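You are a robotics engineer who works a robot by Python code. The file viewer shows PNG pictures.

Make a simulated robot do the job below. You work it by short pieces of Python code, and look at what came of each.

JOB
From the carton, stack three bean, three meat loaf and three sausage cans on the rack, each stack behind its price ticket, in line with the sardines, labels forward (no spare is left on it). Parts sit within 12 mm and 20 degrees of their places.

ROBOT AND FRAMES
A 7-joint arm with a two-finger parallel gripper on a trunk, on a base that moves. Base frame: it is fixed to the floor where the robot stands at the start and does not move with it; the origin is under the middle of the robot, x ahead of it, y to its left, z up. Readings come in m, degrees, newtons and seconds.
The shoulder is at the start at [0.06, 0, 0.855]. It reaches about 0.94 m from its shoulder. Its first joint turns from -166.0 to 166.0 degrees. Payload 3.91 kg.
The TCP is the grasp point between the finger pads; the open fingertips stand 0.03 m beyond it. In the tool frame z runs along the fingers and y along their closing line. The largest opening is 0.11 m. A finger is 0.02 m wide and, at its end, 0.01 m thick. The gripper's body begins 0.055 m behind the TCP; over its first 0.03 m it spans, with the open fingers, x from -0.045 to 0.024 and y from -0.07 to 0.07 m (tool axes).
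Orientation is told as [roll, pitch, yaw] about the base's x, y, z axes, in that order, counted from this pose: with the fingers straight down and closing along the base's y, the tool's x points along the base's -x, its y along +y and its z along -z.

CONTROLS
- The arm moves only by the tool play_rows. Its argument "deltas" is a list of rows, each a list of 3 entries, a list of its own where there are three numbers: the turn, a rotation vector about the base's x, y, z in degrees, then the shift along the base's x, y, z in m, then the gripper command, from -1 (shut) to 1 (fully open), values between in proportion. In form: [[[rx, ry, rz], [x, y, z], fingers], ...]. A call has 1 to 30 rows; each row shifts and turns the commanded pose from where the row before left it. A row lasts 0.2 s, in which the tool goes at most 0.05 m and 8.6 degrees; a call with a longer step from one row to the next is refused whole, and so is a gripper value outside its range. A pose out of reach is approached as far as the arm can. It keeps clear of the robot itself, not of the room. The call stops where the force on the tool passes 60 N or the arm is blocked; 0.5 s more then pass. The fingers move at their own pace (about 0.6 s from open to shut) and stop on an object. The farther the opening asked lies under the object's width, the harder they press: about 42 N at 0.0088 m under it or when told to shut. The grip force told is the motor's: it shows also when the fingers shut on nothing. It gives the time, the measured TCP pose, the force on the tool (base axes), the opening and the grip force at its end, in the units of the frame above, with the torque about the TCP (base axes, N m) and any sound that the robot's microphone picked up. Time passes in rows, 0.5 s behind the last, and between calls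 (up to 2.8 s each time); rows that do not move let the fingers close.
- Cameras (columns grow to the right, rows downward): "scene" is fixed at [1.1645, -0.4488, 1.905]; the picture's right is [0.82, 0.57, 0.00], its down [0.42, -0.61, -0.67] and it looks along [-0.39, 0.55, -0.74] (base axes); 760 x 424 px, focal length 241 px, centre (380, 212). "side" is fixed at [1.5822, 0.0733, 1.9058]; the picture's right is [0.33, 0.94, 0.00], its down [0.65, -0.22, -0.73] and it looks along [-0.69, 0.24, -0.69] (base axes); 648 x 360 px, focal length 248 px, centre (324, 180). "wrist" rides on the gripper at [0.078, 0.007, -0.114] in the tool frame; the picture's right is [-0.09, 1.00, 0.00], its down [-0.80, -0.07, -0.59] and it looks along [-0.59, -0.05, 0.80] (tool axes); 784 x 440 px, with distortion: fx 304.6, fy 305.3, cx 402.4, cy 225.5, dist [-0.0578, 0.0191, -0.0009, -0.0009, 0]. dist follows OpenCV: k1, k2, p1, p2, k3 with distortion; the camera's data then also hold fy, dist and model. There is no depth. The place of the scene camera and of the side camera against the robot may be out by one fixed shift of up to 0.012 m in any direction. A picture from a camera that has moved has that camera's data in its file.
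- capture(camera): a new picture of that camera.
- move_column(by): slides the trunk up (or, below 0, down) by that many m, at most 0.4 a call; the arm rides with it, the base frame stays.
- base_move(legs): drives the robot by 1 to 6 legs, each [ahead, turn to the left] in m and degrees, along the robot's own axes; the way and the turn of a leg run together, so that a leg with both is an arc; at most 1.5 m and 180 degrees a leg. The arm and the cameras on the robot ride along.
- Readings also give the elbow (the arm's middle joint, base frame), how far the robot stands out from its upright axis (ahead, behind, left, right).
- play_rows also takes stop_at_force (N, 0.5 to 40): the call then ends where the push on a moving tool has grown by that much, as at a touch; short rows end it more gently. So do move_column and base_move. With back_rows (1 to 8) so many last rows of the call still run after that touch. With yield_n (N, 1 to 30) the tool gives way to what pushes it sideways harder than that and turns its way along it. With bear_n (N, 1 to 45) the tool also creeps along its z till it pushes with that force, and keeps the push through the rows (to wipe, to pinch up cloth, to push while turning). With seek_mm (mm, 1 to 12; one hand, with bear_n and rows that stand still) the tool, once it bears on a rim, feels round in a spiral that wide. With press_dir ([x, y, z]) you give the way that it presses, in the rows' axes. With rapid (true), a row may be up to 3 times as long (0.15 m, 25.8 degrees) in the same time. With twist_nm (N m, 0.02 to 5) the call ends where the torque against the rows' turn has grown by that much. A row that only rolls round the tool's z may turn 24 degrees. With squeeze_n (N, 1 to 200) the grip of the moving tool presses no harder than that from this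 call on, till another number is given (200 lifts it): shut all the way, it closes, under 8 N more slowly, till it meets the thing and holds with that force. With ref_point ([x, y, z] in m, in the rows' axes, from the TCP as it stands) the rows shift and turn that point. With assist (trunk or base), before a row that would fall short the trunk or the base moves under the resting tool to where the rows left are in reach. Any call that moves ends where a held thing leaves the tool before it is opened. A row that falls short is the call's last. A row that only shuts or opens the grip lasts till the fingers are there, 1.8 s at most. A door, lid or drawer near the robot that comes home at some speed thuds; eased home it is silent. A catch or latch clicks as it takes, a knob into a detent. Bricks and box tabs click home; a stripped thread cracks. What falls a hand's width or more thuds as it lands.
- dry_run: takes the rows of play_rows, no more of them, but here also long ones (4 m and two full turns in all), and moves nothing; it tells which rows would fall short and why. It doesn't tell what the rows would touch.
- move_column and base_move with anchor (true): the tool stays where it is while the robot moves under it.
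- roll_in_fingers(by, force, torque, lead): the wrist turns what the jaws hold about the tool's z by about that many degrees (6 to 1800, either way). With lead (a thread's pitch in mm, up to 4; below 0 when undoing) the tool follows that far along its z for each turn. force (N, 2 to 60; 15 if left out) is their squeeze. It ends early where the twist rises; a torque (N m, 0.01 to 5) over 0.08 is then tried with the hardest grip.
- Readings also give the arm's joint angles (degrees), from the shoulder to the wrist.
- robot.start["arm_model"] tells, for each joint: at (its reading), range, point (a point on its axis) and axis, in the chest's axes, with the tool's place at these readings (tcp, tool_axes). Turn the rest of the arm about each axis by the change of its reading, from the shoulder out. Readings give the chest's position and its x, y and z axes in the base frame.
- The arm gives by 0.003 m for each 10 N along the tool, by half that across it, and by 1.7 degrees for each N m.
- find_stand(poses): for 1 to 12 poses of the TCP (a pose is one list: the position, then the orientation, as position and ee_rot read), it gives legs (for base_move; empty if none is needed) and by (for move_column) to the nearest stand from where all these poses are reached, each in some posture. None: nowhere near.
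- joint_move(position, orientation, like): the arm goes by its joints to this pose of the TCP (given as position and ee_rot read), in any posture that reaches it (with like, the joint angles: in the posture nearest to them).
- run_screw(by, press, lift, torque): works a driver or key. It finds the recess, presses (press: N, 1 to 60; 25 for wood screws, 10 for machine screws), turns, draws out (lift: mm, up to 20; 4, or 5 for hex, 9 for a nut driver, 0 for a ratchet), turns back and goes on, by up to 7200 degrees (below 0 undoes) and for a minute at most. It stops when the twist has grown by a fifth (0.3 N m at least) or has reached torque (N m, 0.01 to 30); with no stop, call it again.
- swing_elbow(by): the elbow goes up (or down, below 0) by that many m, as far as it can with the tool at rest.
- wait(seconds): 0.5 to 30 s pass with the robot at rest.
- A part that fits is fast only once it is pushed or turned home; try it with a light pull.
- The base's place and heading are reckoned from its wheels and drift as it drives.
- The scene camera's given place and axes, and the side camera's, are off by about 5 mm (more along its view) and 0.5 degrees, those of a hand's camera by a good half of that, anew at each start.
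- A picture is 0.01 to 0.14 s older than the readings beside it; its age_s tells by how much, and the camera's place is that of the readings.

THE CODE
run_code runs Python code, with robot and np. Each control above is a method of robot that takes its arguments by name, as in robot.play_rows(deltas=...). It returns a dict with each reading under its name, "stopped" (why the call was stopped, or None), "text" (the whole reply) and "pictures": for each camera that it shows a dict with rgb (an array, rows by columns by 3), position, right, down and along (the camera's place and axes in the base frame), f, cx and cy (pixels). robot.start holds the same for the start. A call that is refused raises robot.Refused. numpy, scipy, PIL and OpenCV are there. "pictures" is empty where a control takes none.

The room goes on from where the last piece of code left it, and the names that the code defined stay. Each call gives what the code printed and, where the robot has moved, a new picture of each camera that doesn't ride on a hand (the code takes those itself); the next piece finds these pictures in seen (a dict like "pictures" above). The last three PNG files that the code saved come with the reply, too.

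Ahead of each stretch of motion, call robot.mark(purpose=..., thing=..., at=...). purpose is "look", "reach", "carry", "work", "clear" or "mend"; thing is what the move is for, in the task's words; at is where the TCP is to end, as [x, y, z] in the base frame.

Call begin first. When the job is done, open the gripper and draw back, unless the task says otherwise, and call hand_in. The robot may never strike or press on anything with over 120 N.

Request:
begin()

```text
The code runs in /workdir/runs/start0.
time: 0.0
position: [0.3552, -0.1976, 0.6997]
ee_rot: [0.0, 0.0, -0.1]
ft_force: [-0.1, -1.4, -0.4]
moment: [0.0, 0.0, 0.0]
opening: 0.1099
gripper_force: 0.1
joint angles: [44.7, 20.0, 12.3, 133.6, -9.2, 27.1, -24.9]
elbow: [0.186, -0.109, 1.199]
trunk travel left (down, up): [-0.3, 0.31]
robot x, y, heading: [-0.0015, 0.0002, 0.1]
stands out: [0.413, 0.25, 0.258, 0.267]
chest position: [0.0003, -0.0004, 0.8536]
chest axes: [[1.0, 0.0, 0.0], [0.0, 1.0, 0.0], [0.0, 0.0, 1.0]]
at 0 s; pictures: scene, side
```

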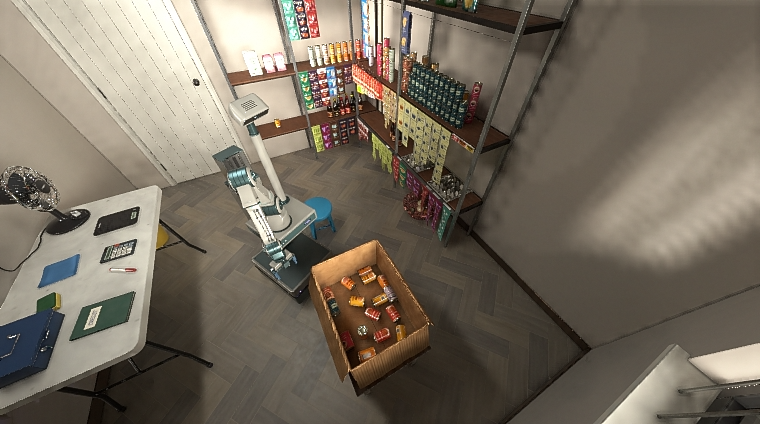

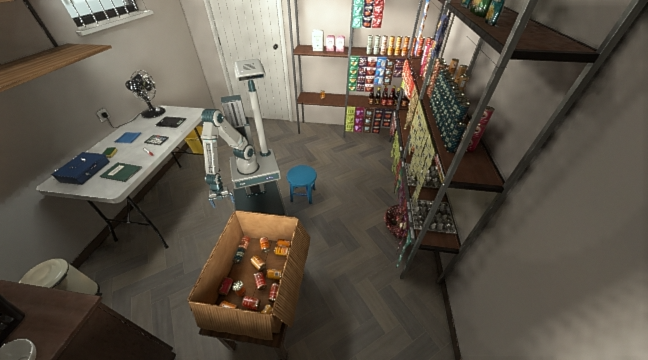

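```python
import numpy as np, cv2
from PIL import Image
print(robot.start.keys())
print(robot.start['text'])
print(robot.start['arm_model'])
for k,p in robot.start['pictures'].items():
    print(k,{a:b for a,b in p.items() if a!='rgb'})
def save(p,name,box=None,s=3):
    im=Image.fromarray(p['rgb'] if isinstance(p,dict) else p)
    if box: im=im.crop(box)
    im=im.resize((int(im.width*s),int(im.height*s)),Image.LANCZOS)
    im.save(name)
P0=robot.start['pictures']
save(P0['scene'],'a.png',(200,0,560,240),4)
save(P0['side'],'b.png',(260,0,560,290),4)
w=robot.capture(camera='wrist')
print(w['text'])
W0=w['pictures']['wrist']
print({a:b for a,b in W0.items() if a!='rgb'})
save(W0,'c.png',None,2)
```

```text
dict_keys(['stopped', 'text', 'time', 'position', 'ee_rot', 'ft_force', 'moment', 'opening', 'gripper_force', 'joint angles', 'elbow', 'trunk travel left (down, up)', 'robot x, y, heading', 'stands out', 'chest position', 'chest axes', 'pictures', 'arm_model'])
time: 0.0
position: [0.3552, -0.1976, 0.6997]
ee_rot: [0.0, 0.0, -0.1]
ft_force: [-0.1, -1.4, -0.4]
moment: [0.0, 0.0, 0.0]
opening: 0.1099
gripper_force: 0.1
joint angles: [44.7, 20.0, 12.3, 133.6, -9.2, 27.1, -24.9]
elbow: [0.186, -0.109, 1.199]
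trunk travel left (down, up): [-0.3, 0.31]
robot x, y, heading: [-0.0015, 0.0002, 0.1]
stands out: [0.413, 0.25, 0.258, 0.267]
chest position: [0.0003, -0.0004, 0.8536]
chest axes: [[1.0, 0.0, 0.0], [0.0, 1.0, 0.0], [0.0, 0.0, 1.0]]
{'at': [44.73, 20.02, 12.33, 133.62, -9.24, 27.08, -24.89], 'range': [[-164.0, 164.0], [-84.0, 118.0], [-147.0, 147.0], [2.0, 147.0], [-164.0, 164.0], [-115.0, 115.0], [-172.0, 172.0]], 'point': [[0.06, 0.0, -0.1599], [0.06, 0.0, 0.0001], [0.0877, -0.0275, 0.1072], [0.1827, -0.1102, 0.3445], [0.2566, -0.1512, 0.2617], [0.3549, -0.1968, 0.0498], [0.3549, -0.1968, -0.0202]], 'axis': [[0.0, 0.0, -1.0], [0.7037, 0.7105, 0.0], [0.2432, -0.241, 0.9396], [0.545, 0.8352, 0.0731], [0.413, -0.1916, -0.8903], [0.4208, 0.9072, 0.0], [0.0001, 0.0, -1.0]], 'slides': [False, False, False, False, False, False, False], 'tcp': [0.3549, -0.1968, -0.1552], 'tool_axes': [[-1.0, -0.0001, -0.0001], [-0.0001, 1.0, 0.0], [0.0001, 0.0, -1.0]]}
scene {'position': array([ 1.1645, -0.4488,  1.905 ]), 'right': array([0.8202, 0.572 , 0.    ]), 'down': array([ 0.4223, -0.6055, -0.6745]), 'along': array([-0.3859,  0.5533, -0.7382]), 'f': 240.6, 'cx': 380.0, 'cy': 212.0, 'age_s': 0.034}
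wrist {'position': array([ 0.2759, -0.1906,  0.8153]), 'right': array([ 8.710e-02,  9.962e-01, -3.000e-04]), 'down': array([ 0.8021, -0.07  ,  0.5931]), 'along': array([ 0.5908, -0.052 , -0.8052]), 'f': 304.6, 'cx': 402.4, 'cy': 225.5, 'fy': 305.3, 'dist': array([-0.0578,  0.0191, -0.0009, -0.0009,  0.    ]), 'model': 'radial', 'age_s': 0.021}
side {'position': array([1.5822, 0.0733, 1.9058]), 'right': array([0.3273, 0.9449, 0.    ]), 'down': array([ 0.649 , -0.2248, -0.7268]), 'along': array([-0.6868,  0.2379, -0.6868]), 'f': 248.3, 'cx': 324.0, 'cy': 180.0, 'age_s': 0.024}
taken
{'position': array([ 0.2759, -0.1906,  0.8153]), 'right': array([ 8.710e-02,  9.962e-01, -3.000e-04]), 'down': array([ 0.8021, -0.07  ,  0.5931]), 'along': array([ 0.5908, -0.052 , -0.8052]), 'f': 304.6, 'cx': 402.4, 'cy': 225.5, 'fy': 305.3, 'dist': array([-0.0578,  0.0191, -0.0009, -0.0009,  0.    ]), 'model': 'radial', 'age_s': 0.021}
at 0 s; pictures: a.png, b.png, c.png
```

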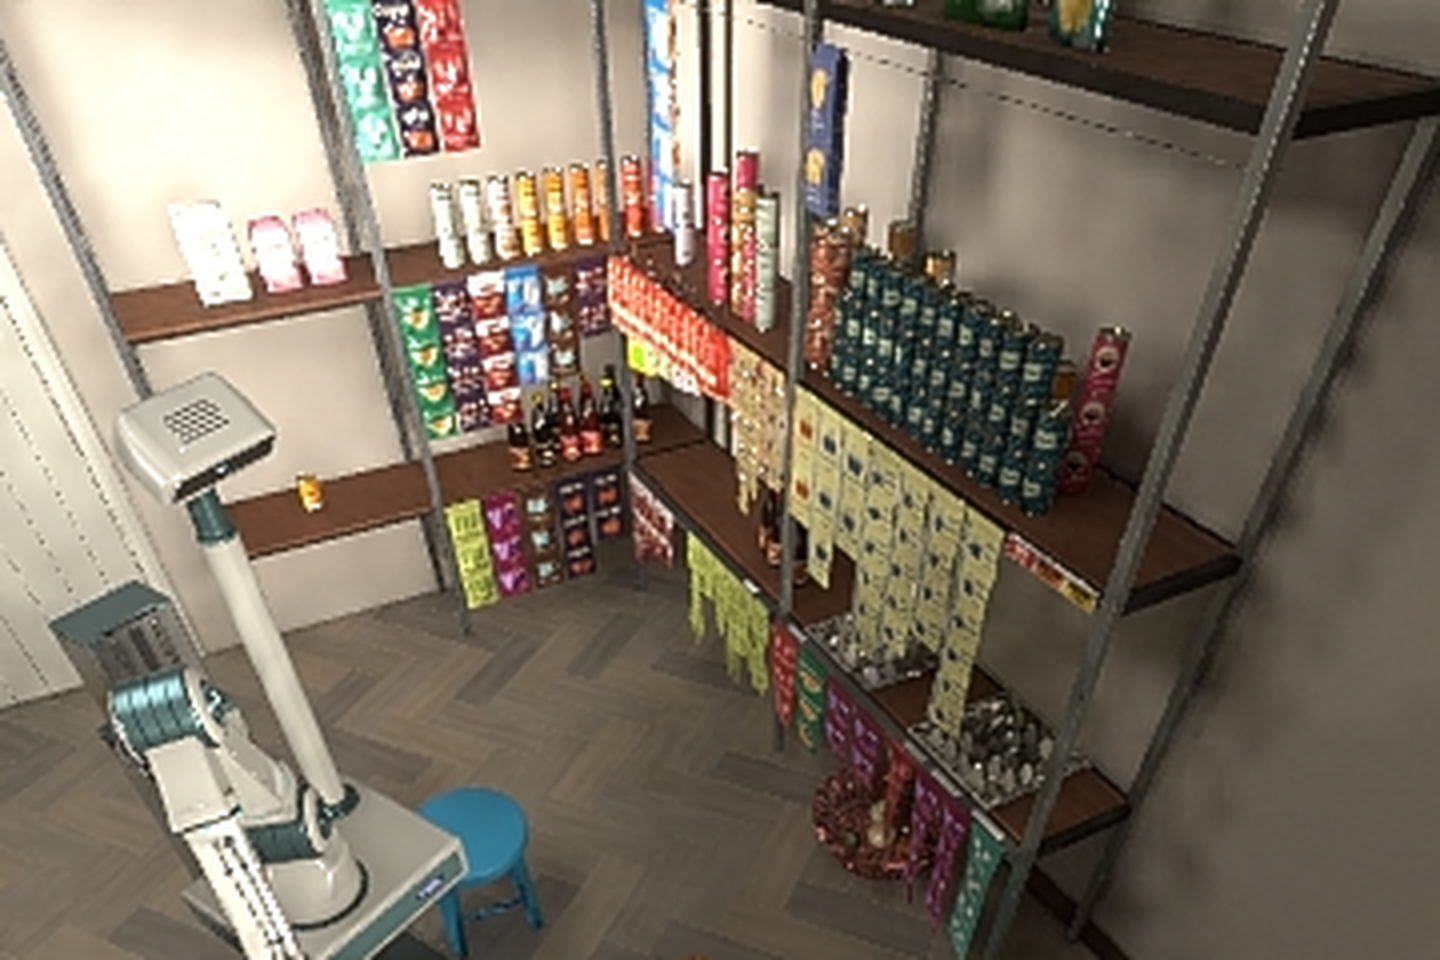

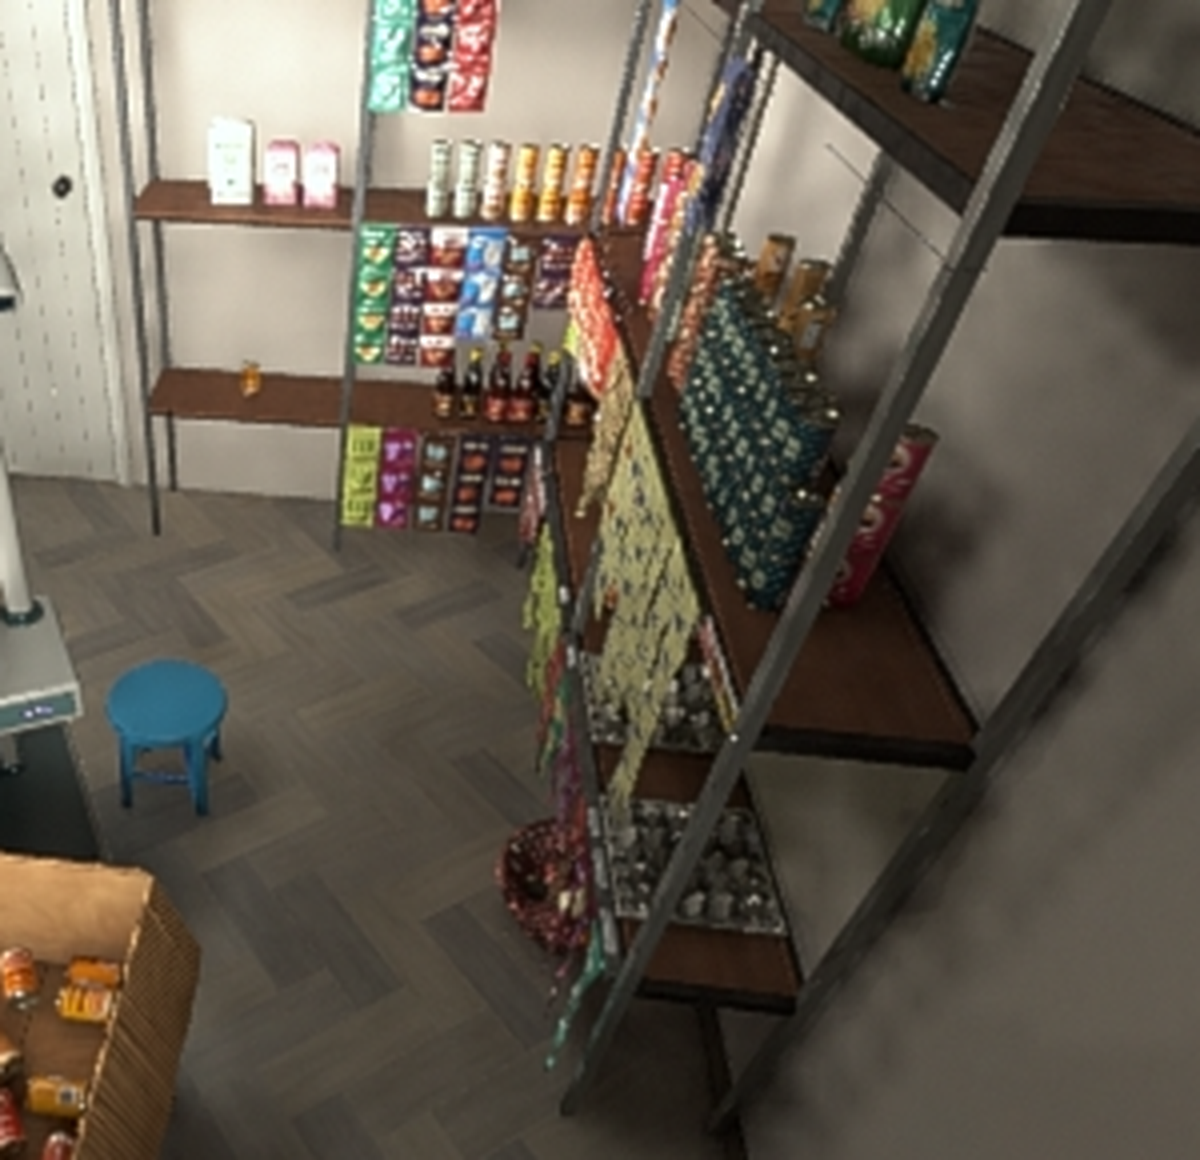

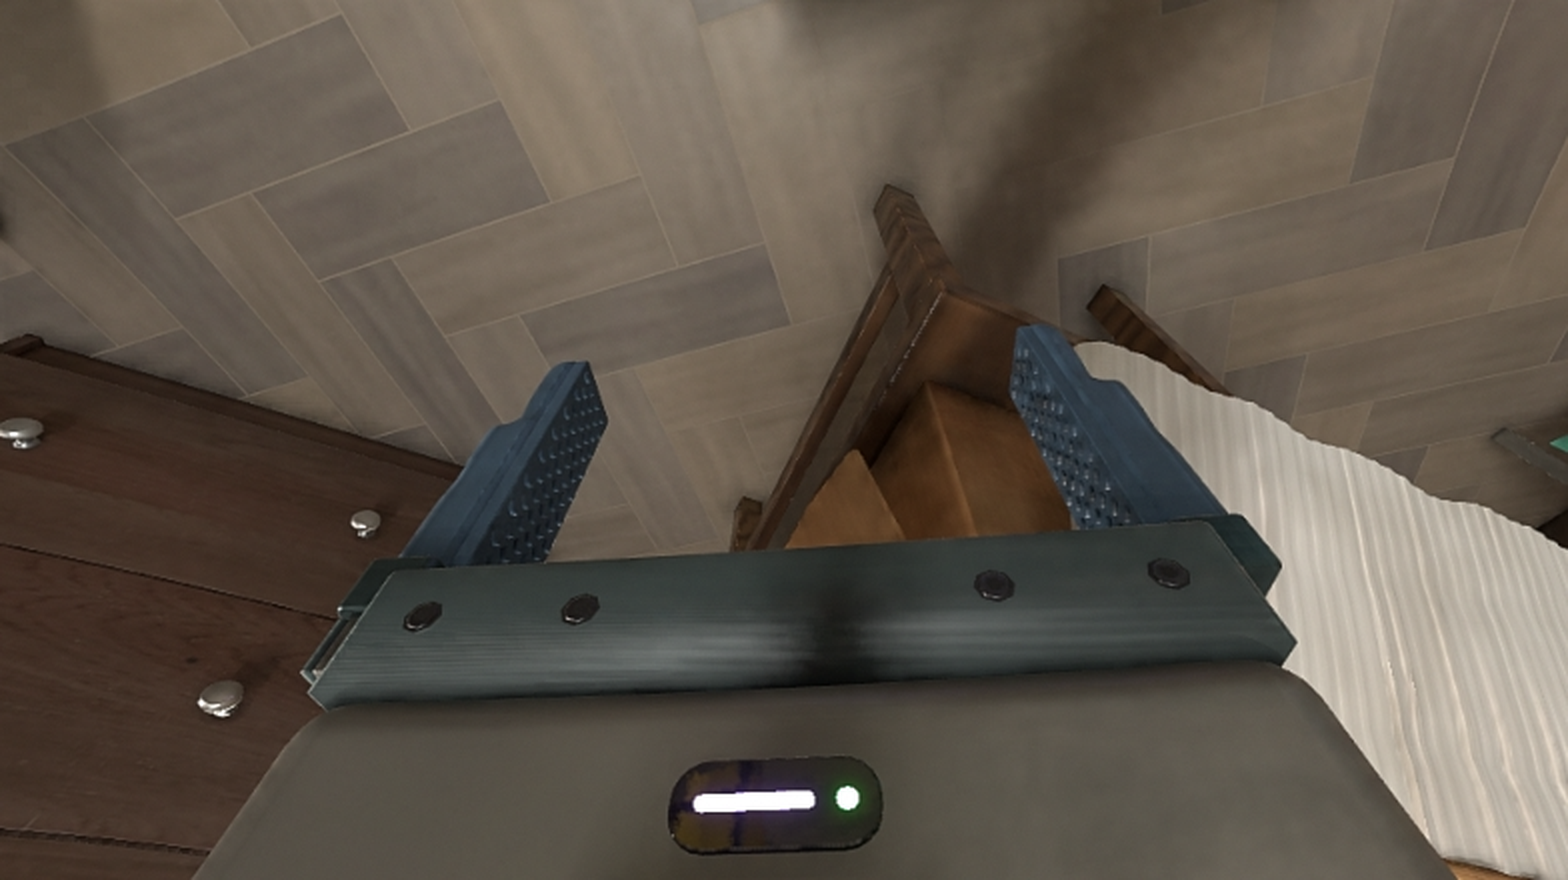

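```python
save(P0['scene'],'a.png',(295,230,445,400),7)
save(P0['side'],'b.png',(180,200,320,350),8)
save(P0['scene'],'c.png',(420,60,520,170),10)
```

```text
at 0 s; pictures: a.png, b.png, c.png
```

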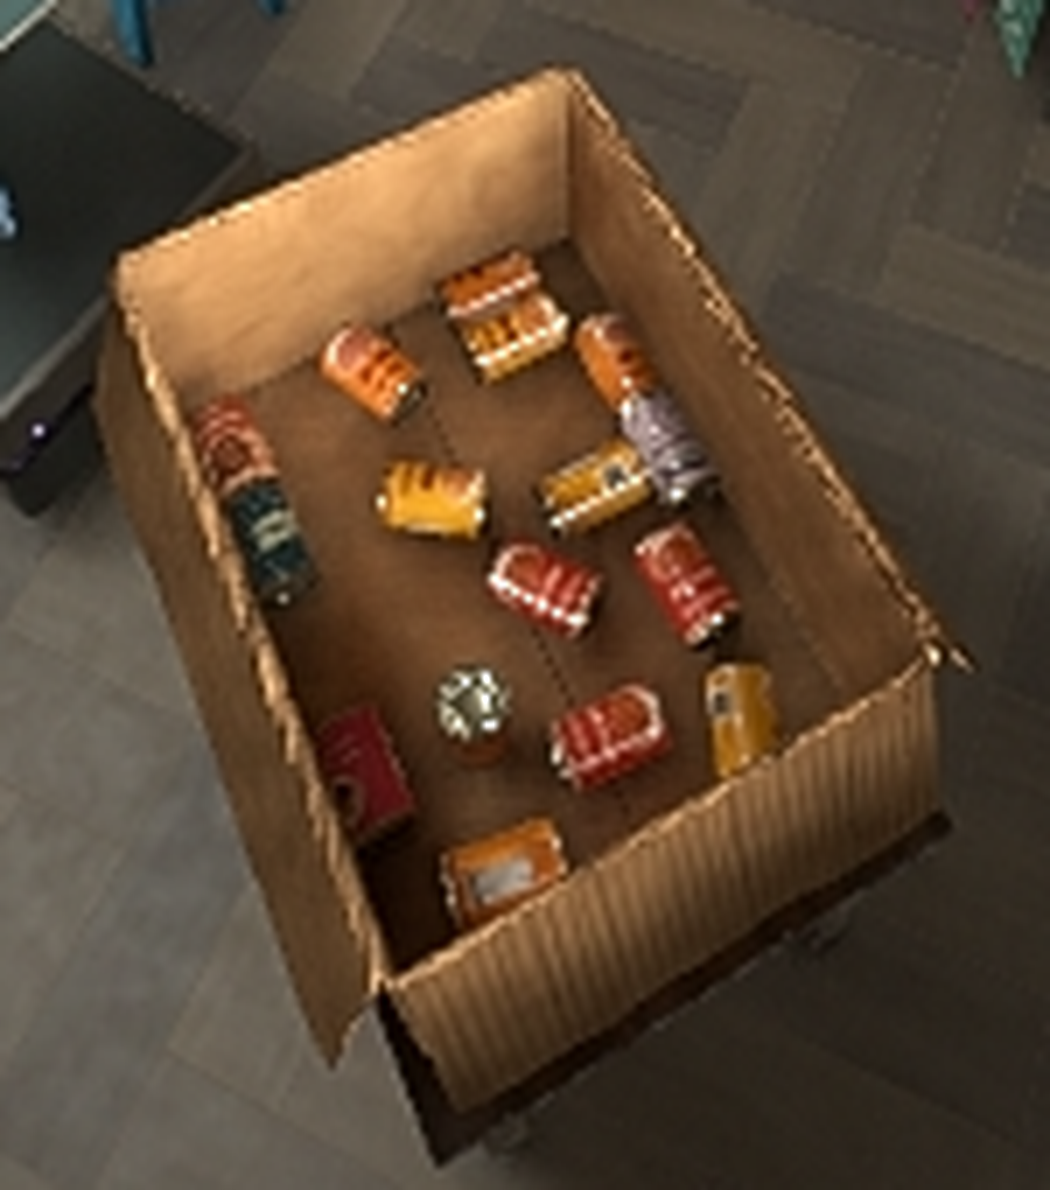

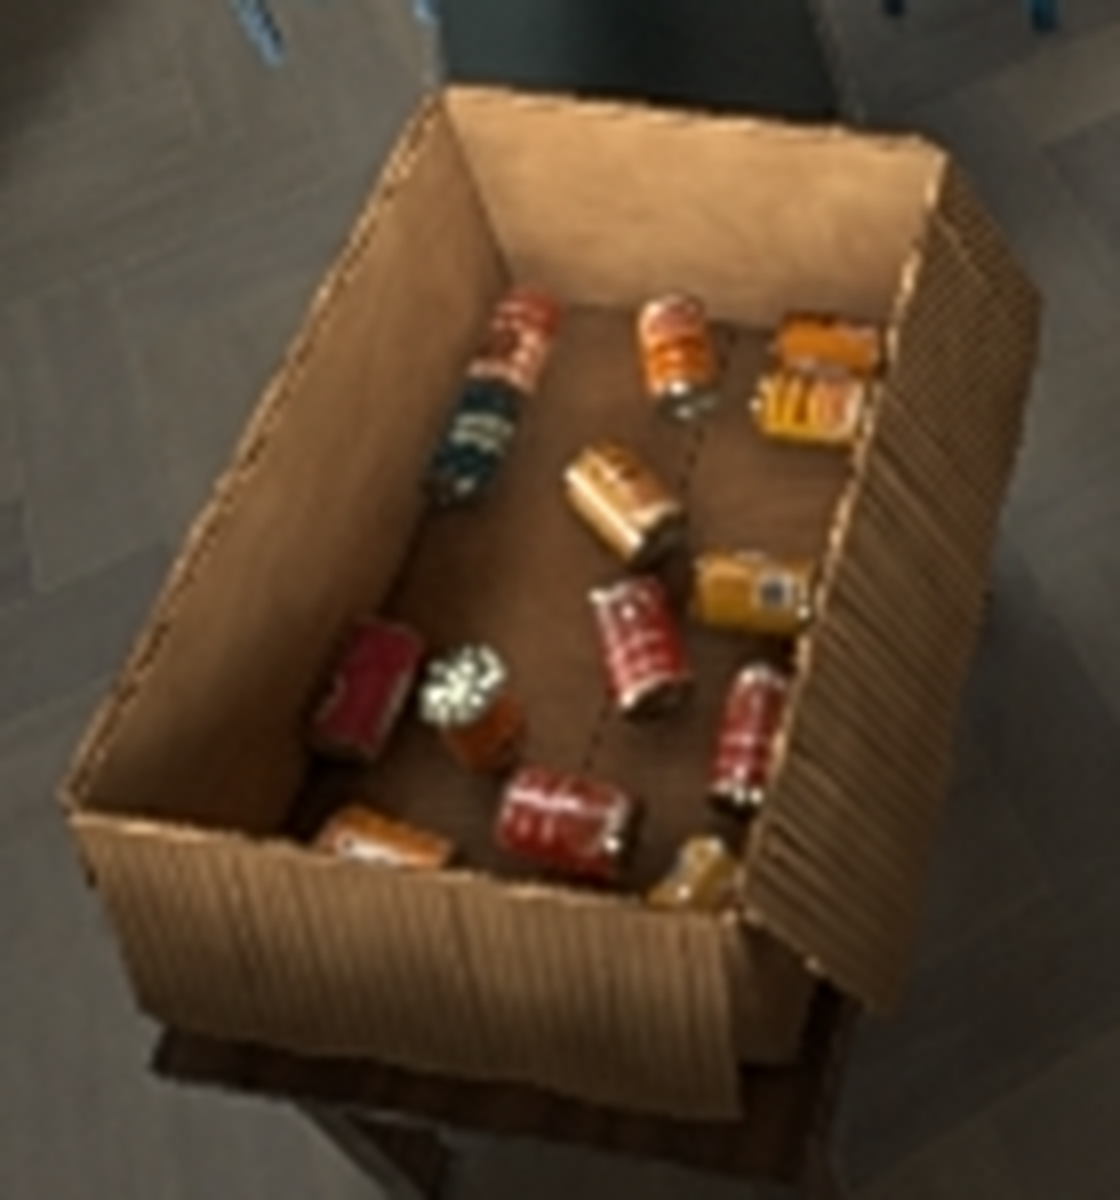

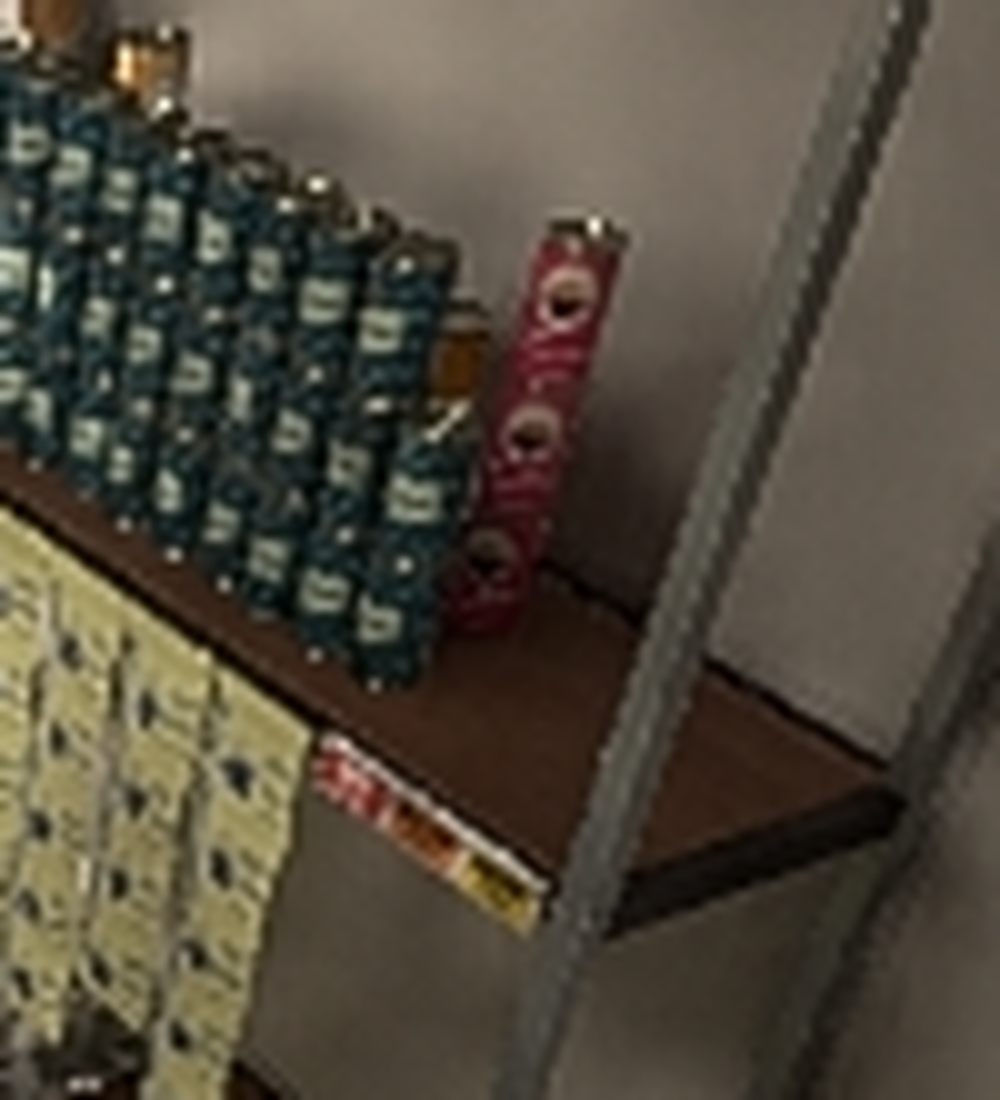

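```python
from scipy.spatial.transform import Rotation as Rot
def ray(p,u,v):
    if 'dist' in p:
        K=np.array([[p['f'],0,p['cx']],[0,p['fy'],p['cy']],[0,0,1]])
        x,y=cv2.undistortPointsIter(np.array([[[u,v]]],float),K,np.array(p['dist'],float),None,None,(3,50,1e-9))[0,0] if hasattr(cv2,'undistortPointsIter') else cv2.undistortPoints(np.array([[[u,v]]],float),K,np.array(p['dist'],float))[0,0]
    else:
        x=(u-p['cx'])/p['f']; y=(v-p['cy'])/p['f']
    d=p['along']+x*p['right']+y*p['down']
    return np.array(p['position'],float),d/np.linalg.norm(d)
def proj(p,X):
    X=np.atleast_2d(np.array(X,float))-p['position']
    c=np.stack([X@p['right'],X@p['down'],X@p['along']],1)
    x=c[:,0]/c[:,2]; y=c[:,1]/c[:,2]
    if 'dist' in p:
        k1,k2,p1,p2,k3=p['dist']; r2=x*x+y*y; g=1+k1*r2+k2*r2*r2+k3*r2**3
        x,y=x*g+2*p1*x*y+p2*(r2+2*x*x), y*g+p1*(r2+2*y*y)+2*p2*x*y
        return np.stack([p['cx']+p['f']*x,p['cy']+p['fy']*y],1)
    return np.stack([p['cx']+p['f']*x,p['cy']+p['f']*y],1)
def tri(*obs):
    A=np.zeros((3,3));b=np.zeros(3);rs=[]
    for p,u,v in obs:
        o,d=ray(p,u,v);M=np.eye(3)-np.outer(d,d);A+=M;b+=M@o;rs.append((o,M))
    X=np.linalg.solve(A,b)
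    return X,max(np.linalg.norm(M@(X-o)) for o,M in rs)
def onz(p,u,v,z):
    o,d=ray(p,u,v);return o+d*(z-o[2])/d[2]
np.set_printoptions(precision=4,suppress=True,linewidth=160)
S=P0['scene'];D=P0['side']
sa=lambda x,y:(S,295+x/7-.5,230+y/7-.5)
sb=lambda x,y:(D,180+x/8-.5,200+y/8-.5)
for n,a,b in [('c near right(-y)',(122,262),(445,92)),('c near left',(565,70),(940,150)),('c far left',(935,650),(735,915)),('c far right',(385,985),(70,812)),
 ('floor near left',(570,240),None),
 ('orange1',(372,372),(678,355)),('yel1',(432,497),(622,503)),('red1',(545,587),(640,648)),('red3',(610,735),(565,822)),('upright top',(472,702),(463,685)),('yel2',(597,487),(755,595)),('yel3',(515,338),(812,410)),('or2',(490,285),(830,345)),('red2',(687,585),(750,735)),('sard',(272,540),(478,440)),('pink',(362,770),(368,688))]:
    if b: print(n,*tri(sa(*a),sb(*b)))
sc=lambda x,y:(S,420+x/10-.5,60+y/10-.5)
sd=lambda x,y:(D,260+x/4-.5,0+y/4-.5)
se=lambda x,y:(S,200+x/4-.5,0+y/4-.5)
print('shelf back corner',*tri(sc(895,785),sd(975,742)))
print('ticket left top',*tri(sc(325,735),sd(706,618)))
print('ticket right top',*tri(sc(548,885),sd(738,712)))
print('pink top',*tri(sc(588,232),sd(918,433)))
print('sard bottom',*tri(sc(385,680),sd(765,605)))
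print('upper shelf front corner',*tri(se(1290,112),sd(1000,205)))
print('stool',*tri(se(472,835),sd(167,703)))
print('post foot',*tri((S,446,243),sd(567,1112)))
save(D,'a.png',(400,90,520,220),9)
```

```text
c near right(-y) [ 0.4825 -0.1187  0.7296] 0.0052216224967517036
c near left [0.6623 0.2244 0.7345] 0.006569963989601699
c far left [ 1.1362 -0.0151  0.7316] 0.00441038498753184
c far right [ 0.9539 -0.3676  0.7198] 0.0026704221585051612
orange1 [ 0.6061 -0.0007  0.4887] 0.0052235201912604326
yel1 [ 0.7243 -0.0612  0.4938] 0.006728533508000642
red1 [ 0.8457 -0.0658  0.4951] 0.0047846280256846315
red3 [ 0.9548 -0.1301  0.5056] 0.005198485702462347
upright top [ 0.8619 -0.1797  0.5502] 0.0033296364465651624
yel2 [0.837  0.0219 0.5057] 0.006708678758762984
yel3 [0.697  0.0932 0.5005] 0.007092884812785237
or2 [0.6494 0.119  0.5093] 0.006885164081675654
red2 [ 0.9415 -0.0019  0.5099] 0.0035652180105739824
sard [ 0.6332 -0.163   0.489 ] 0.003649748750385337
pink [ 0.8099 -0.255   0.4908] 0.003972710299711423
shelf back corner [1.051 1.178 1.07 ] 0.01000076945158165
ticket left top [0.7158 1.0518 1.0517] 0.013423318093236825
ticket right top [0.9053 0.9517 1.061 ] 0.010281307473081617
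pink top [0.7423 1.2581 1.315 ] 0.013633858790129131
sard bottom [0.7166 1.1544 1.0483] 0.011883033207181034
upper shelf front corner [0.9337 0.9528 1.6634] 0.0132569899602771
stool [-0.1402  0.4433  0.3261] 0.007909684666041156
post foot [0.95   0.9117 0.1038] 0.02278950838220579
at 0 s; pictures: a.png
```

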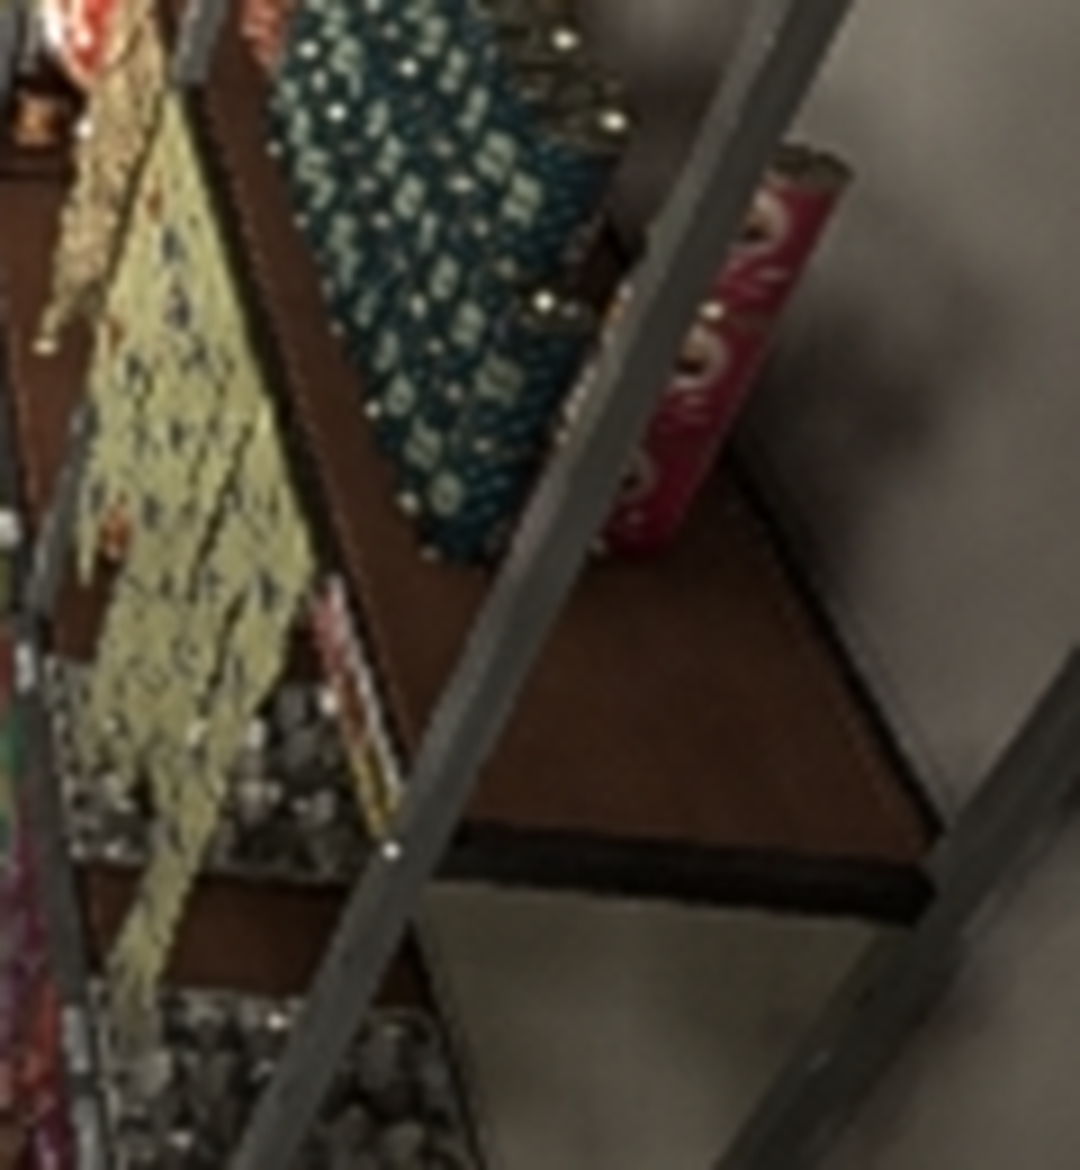

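```python
save(S,'a.png',(205,130,365,320),6)
save(D,'b.png',(190,50,330,240),6)
save(S,'c.png',(380,140,500,260),8)
print(robot.capture.__doc__)
print([m for m in dir(robot) if not m.startswith('_')])
```

```text
None
['Refused', 'start']
at 0 s; pictures: a.png, b.png, c.png
```

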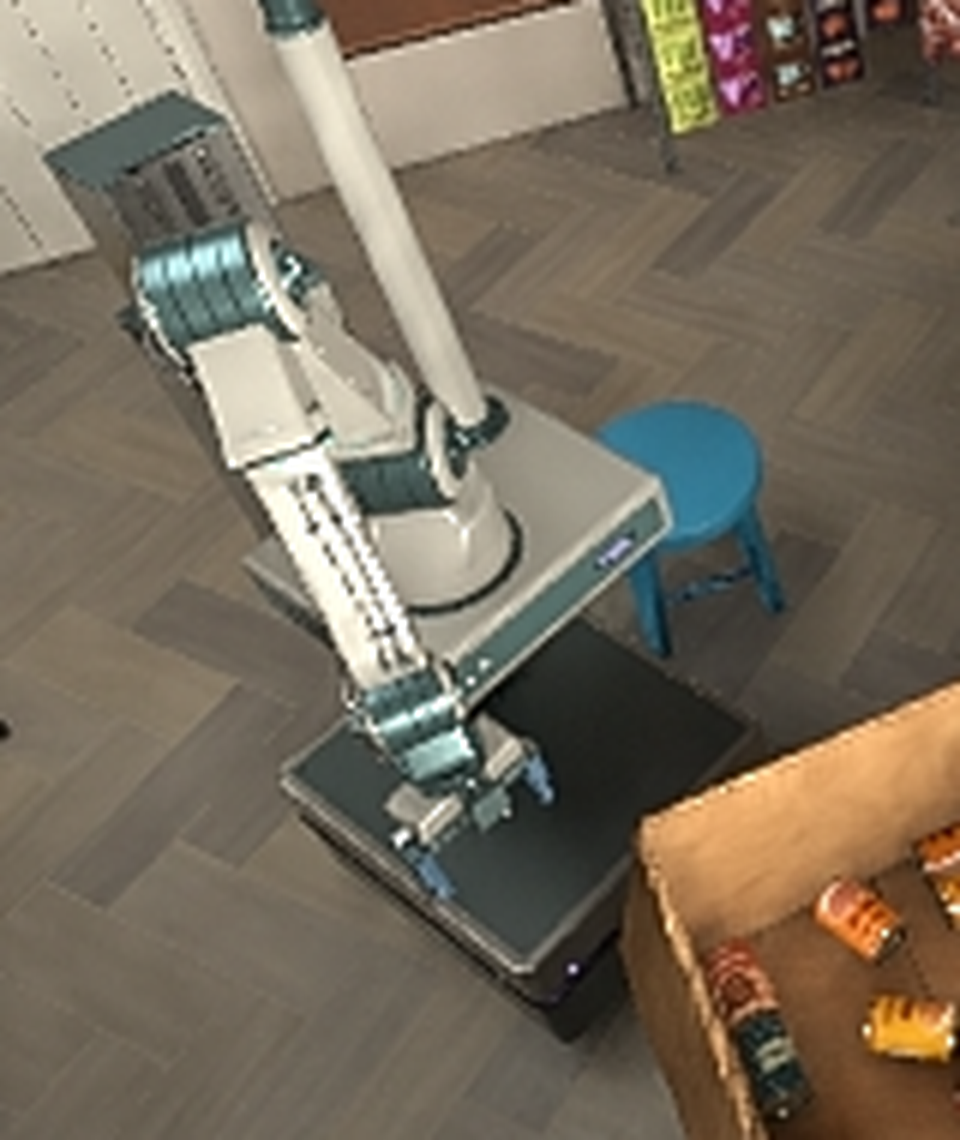

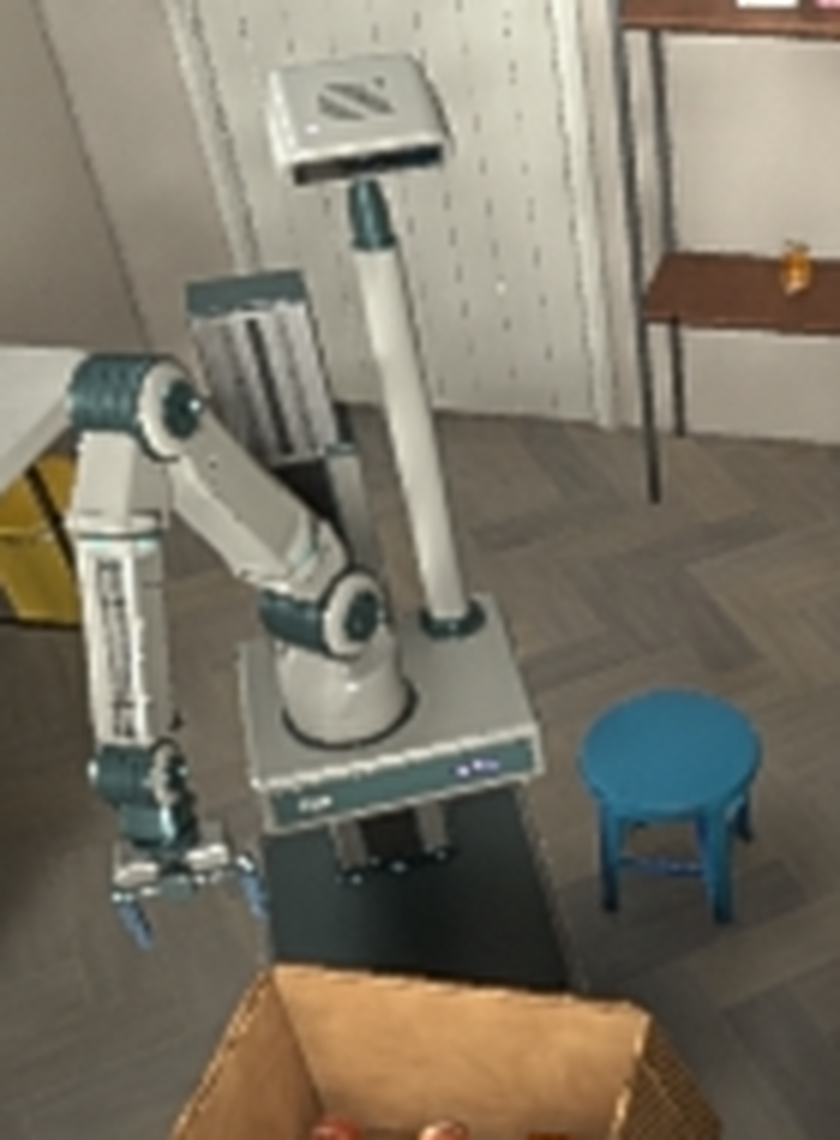

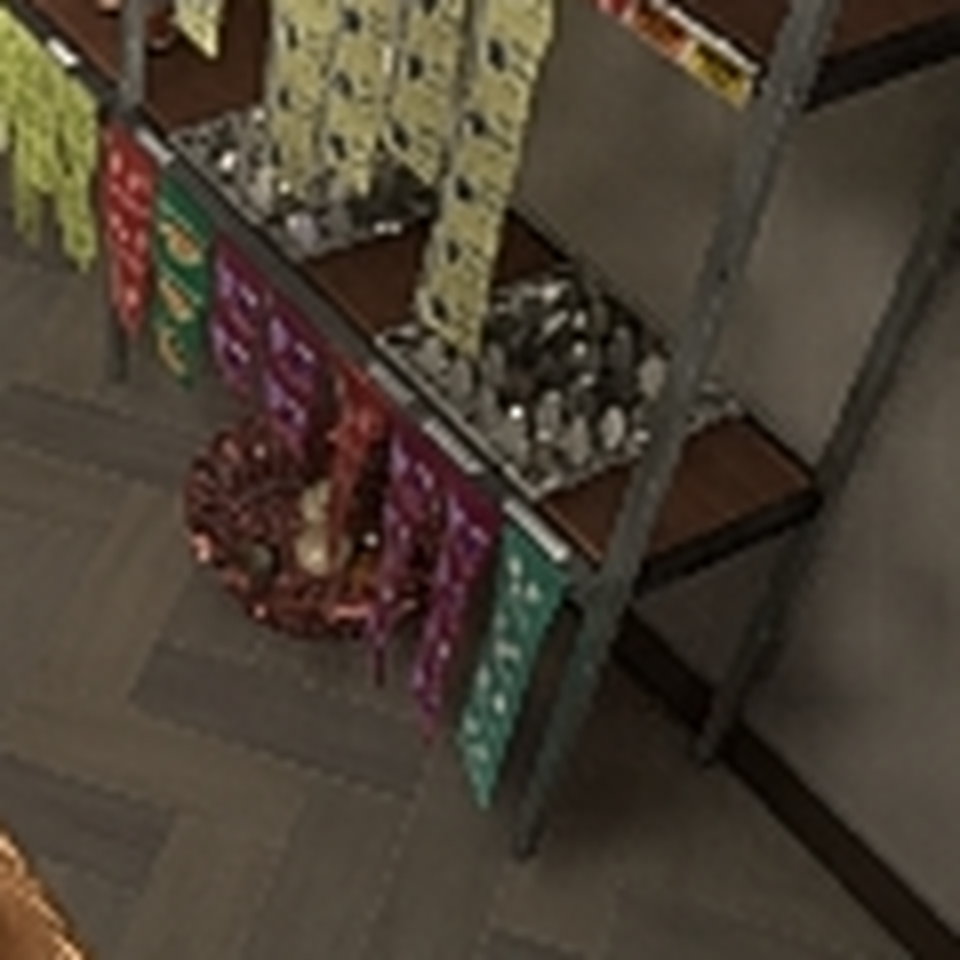

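```python
th=np.radians(-27.8)
U=np.array([np.cos(th),np.sin(th),0]);V=np.array([-np.sin(th),np.cos(th),0]);Z=np.array([0,0,1.])
RM=np.stack([U,V,Z],1)
room=lambda X:np.array(X)@RM
world=lambda x:RM@np.array(x,float)
ra=lambda x,y:(S,205+x/6-.5,130+y/6-.5)
rb=lambda x,y:(D,190+x/6-.5,50+y/6-.5)
rc=lambda x,y:(S,380+x/8-.5,140+y/8-.5)
for n,a,b in [('plate FL',(662,482),(535,722)),('plate BL',(497,388),(490,597)),('plate BR',(245,562),(240,645)),('mast foot',(478,420),(452,617)),('mast top',(295,25),(375,243)),('col top FL',(225,118),(303,290)),('col top FR',(95,185),(190,310)),('elbow',(200,290),(130,405))]:
    print(n,*tri(ra(*a),rb(*b)))
print('head',*tri(se(195,420),rb(355,100)))
for z in (0.2,0.25,0.28):
    print(z,[onz(*ra(*a),z) for a in [(280,778),(525,975),(760,725)]])
print('base floor corner',onz(*ra(570,1040),0.02))
print('post foot',room(onz(*rc(522,855),0)),room(onz(*sd(567,1112),0)))
print('back post foot',room(onz(*rc(705,760),0)),room(onz(*sd(720,1125),0)))
print('mid post foot',room(onz(*rc(118,380),0)))
X,e=tri(rc(300,520),sd(565,885));print('basket',room(X),e)
for z in (0.08,0.15):
    print('basket rim',[room(onz(*rc(*a),z)) for a in [(185,500),(215,570),(270,625),(350,635)]],room(onz(*sd(497,870),z)))
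print('stool',room([-0.1402,0.4433,0.3261]))
print('flap near-left',[room(tri(sa(*a),sb(*b))[0]) for a,b in [((975,665),(893,1012))]])
print('far flap',[room(tri(sa(*a),sb(*b))[0]) for a,b in [((455,1105),(145,1012)),((937,805),(740,1115))]])
print('table far corners',[room(tri(sa(*a),sb(*b))[0]) for a,b in [((437,1160),(152,1065)),((950,822),(805,1180))]])
print('flap corner side only',[room(onz(*sb(1042,295),z)) for z in (0.55,0.6,0.65)])
print('flap right side',[room(onz(*sa(97,400),z)) for z in (0.55,0.6,0.65)],[room(onz(*sa(335,1065),z)) for z in (0.55,0.6,0.65)])
print('table leg near right', room(onz(W0,445,95,0)), room(onz(W0,550,147,0)), room(onz(W0,375,255,0)))
print('table corner', room(onz(W0,472,145,0.455)),'carton corner', room(onz(W0,463,191,0.455)))
print('near flap',[room(onz(W0,545,172,z)) for z in (0.55,0.6,0.65)])
```

```text
plate FL [0.1642 0.2112 0.7041] 0.0028794074118738324
plate BL [-0.1054  0.2053  0.7085] 0.0034545931212039125
plate BR [-0.1425 -0.125   0.683 ] 0.002849095818773286
mast foot [-0.0693  0.1499  0.7169] 0.0055695853251503625
mast top [-0.1058  0.15    1.2087] 0.005352075691451843
col top FL [-0.122   0.0612  1.1557] 0.0011600645724929698
col top FR [-0.1346 -0.0628  1.1472] 0.0025609249802898697
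elbow [ 0.1383 -0.1179  1.1882] 0.007290326909687556
head [-0.0494  0.1563  1.3801] 0.00652172182202587
0.2 [array([-0.2895, -0.1975,  0.2   ]), array([ 0.1982, -0.1959,  0.2   ]), array([0.1865, 0.2382, 0.2   ])]
0.25 [array([-0.2469, -0.2048,  0.25  ]), array([ 0.2265, -0.2033,  0.25  ]), array([0.2152, 0.218 , 0.25  ])]
0.28 [array([-0.2213, -0.2093,  0.28  ]), array([ 0.2435, -0.2078,  0.28  ]), array([0.2324, 0.2059, 0.28  ])]
base floor corner [ 0.2135 -0.1957  0.02  ]
post foot [0.3669 1.2879 0.    ] [0.3874 1.2702 0.    ]
back post foot [0.3574 1.5759 0.    ] [0.3689 1.5639 0.    ]
mid post foot [-0.5866  1.2789  0.    ]
basket [-0.1154  1.2818  0.1076] 0.017446635153624497
basket rim [array([-0.2602,  1.1922,  0.08  ]), array([-0.1331,  1.1611,  0.08  ]), array([-0.0209,  1.1732,  0.08  ]), array([0.0391, 1.2532, 0.08  ])] [-0.1357  1.1322  0.08  ]
basket rim [array([-0.2027,  1.1521,  0.15  ]), array([-0.0804,  1.1222,  0.15  ]), array([0.0274, 1.1338, 0.15  ]), array([0.0851, 1.2107, 0.15  ])] [-0.0781  1.1196  0.15  ]
stool [-0.3308  0.3267  0.3261]
flap near-left [array([1.0027, 0.588 , 0.5708])]
far flap [array([1.0664, 0.131 , 0.5489]), array([1.0665, 0.5107, 0.5601])]
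table far corners [array([1.0759, 0.1068, 0.4593]), array([1.0699, 0.5395, 0.4598])]
flap corner side only [array([0.481 , 0.5751, 0.55  ]), array([0.5136, 0.5835, 0.6   ]), array([0.5462, 0.5919, 0.65  ])]
flap right side [array([0.4778, 0.06  , 0.55  ]), array([0.5059, 0.0632, 0.6   ]), array([0.534 , 0.0664, 0.65  ])] [array([1.0064, 0.0698, 0.55  ]), array([1.015 , 0.0726, 0.6   ]), array([1.0236, 0.0755, 0.65  ])]
table leg near right [0.4647 0.1331 0.    ] [0.4705 0.4716 0.    ] [1.0455 0.1528 0.    ]
table corner [0.4305 0.0944 0.455 ] carton corner [0.4921 0.1163 0.455 ]
near flap [array([0.4002, 0.1384, 0.55  ]), array([0.3876, 0.1048, 0.6   ]), array([0.3749, 0.0712, 0.65  ])]
at 0 s; pictures: none, as the robot has not moved
```

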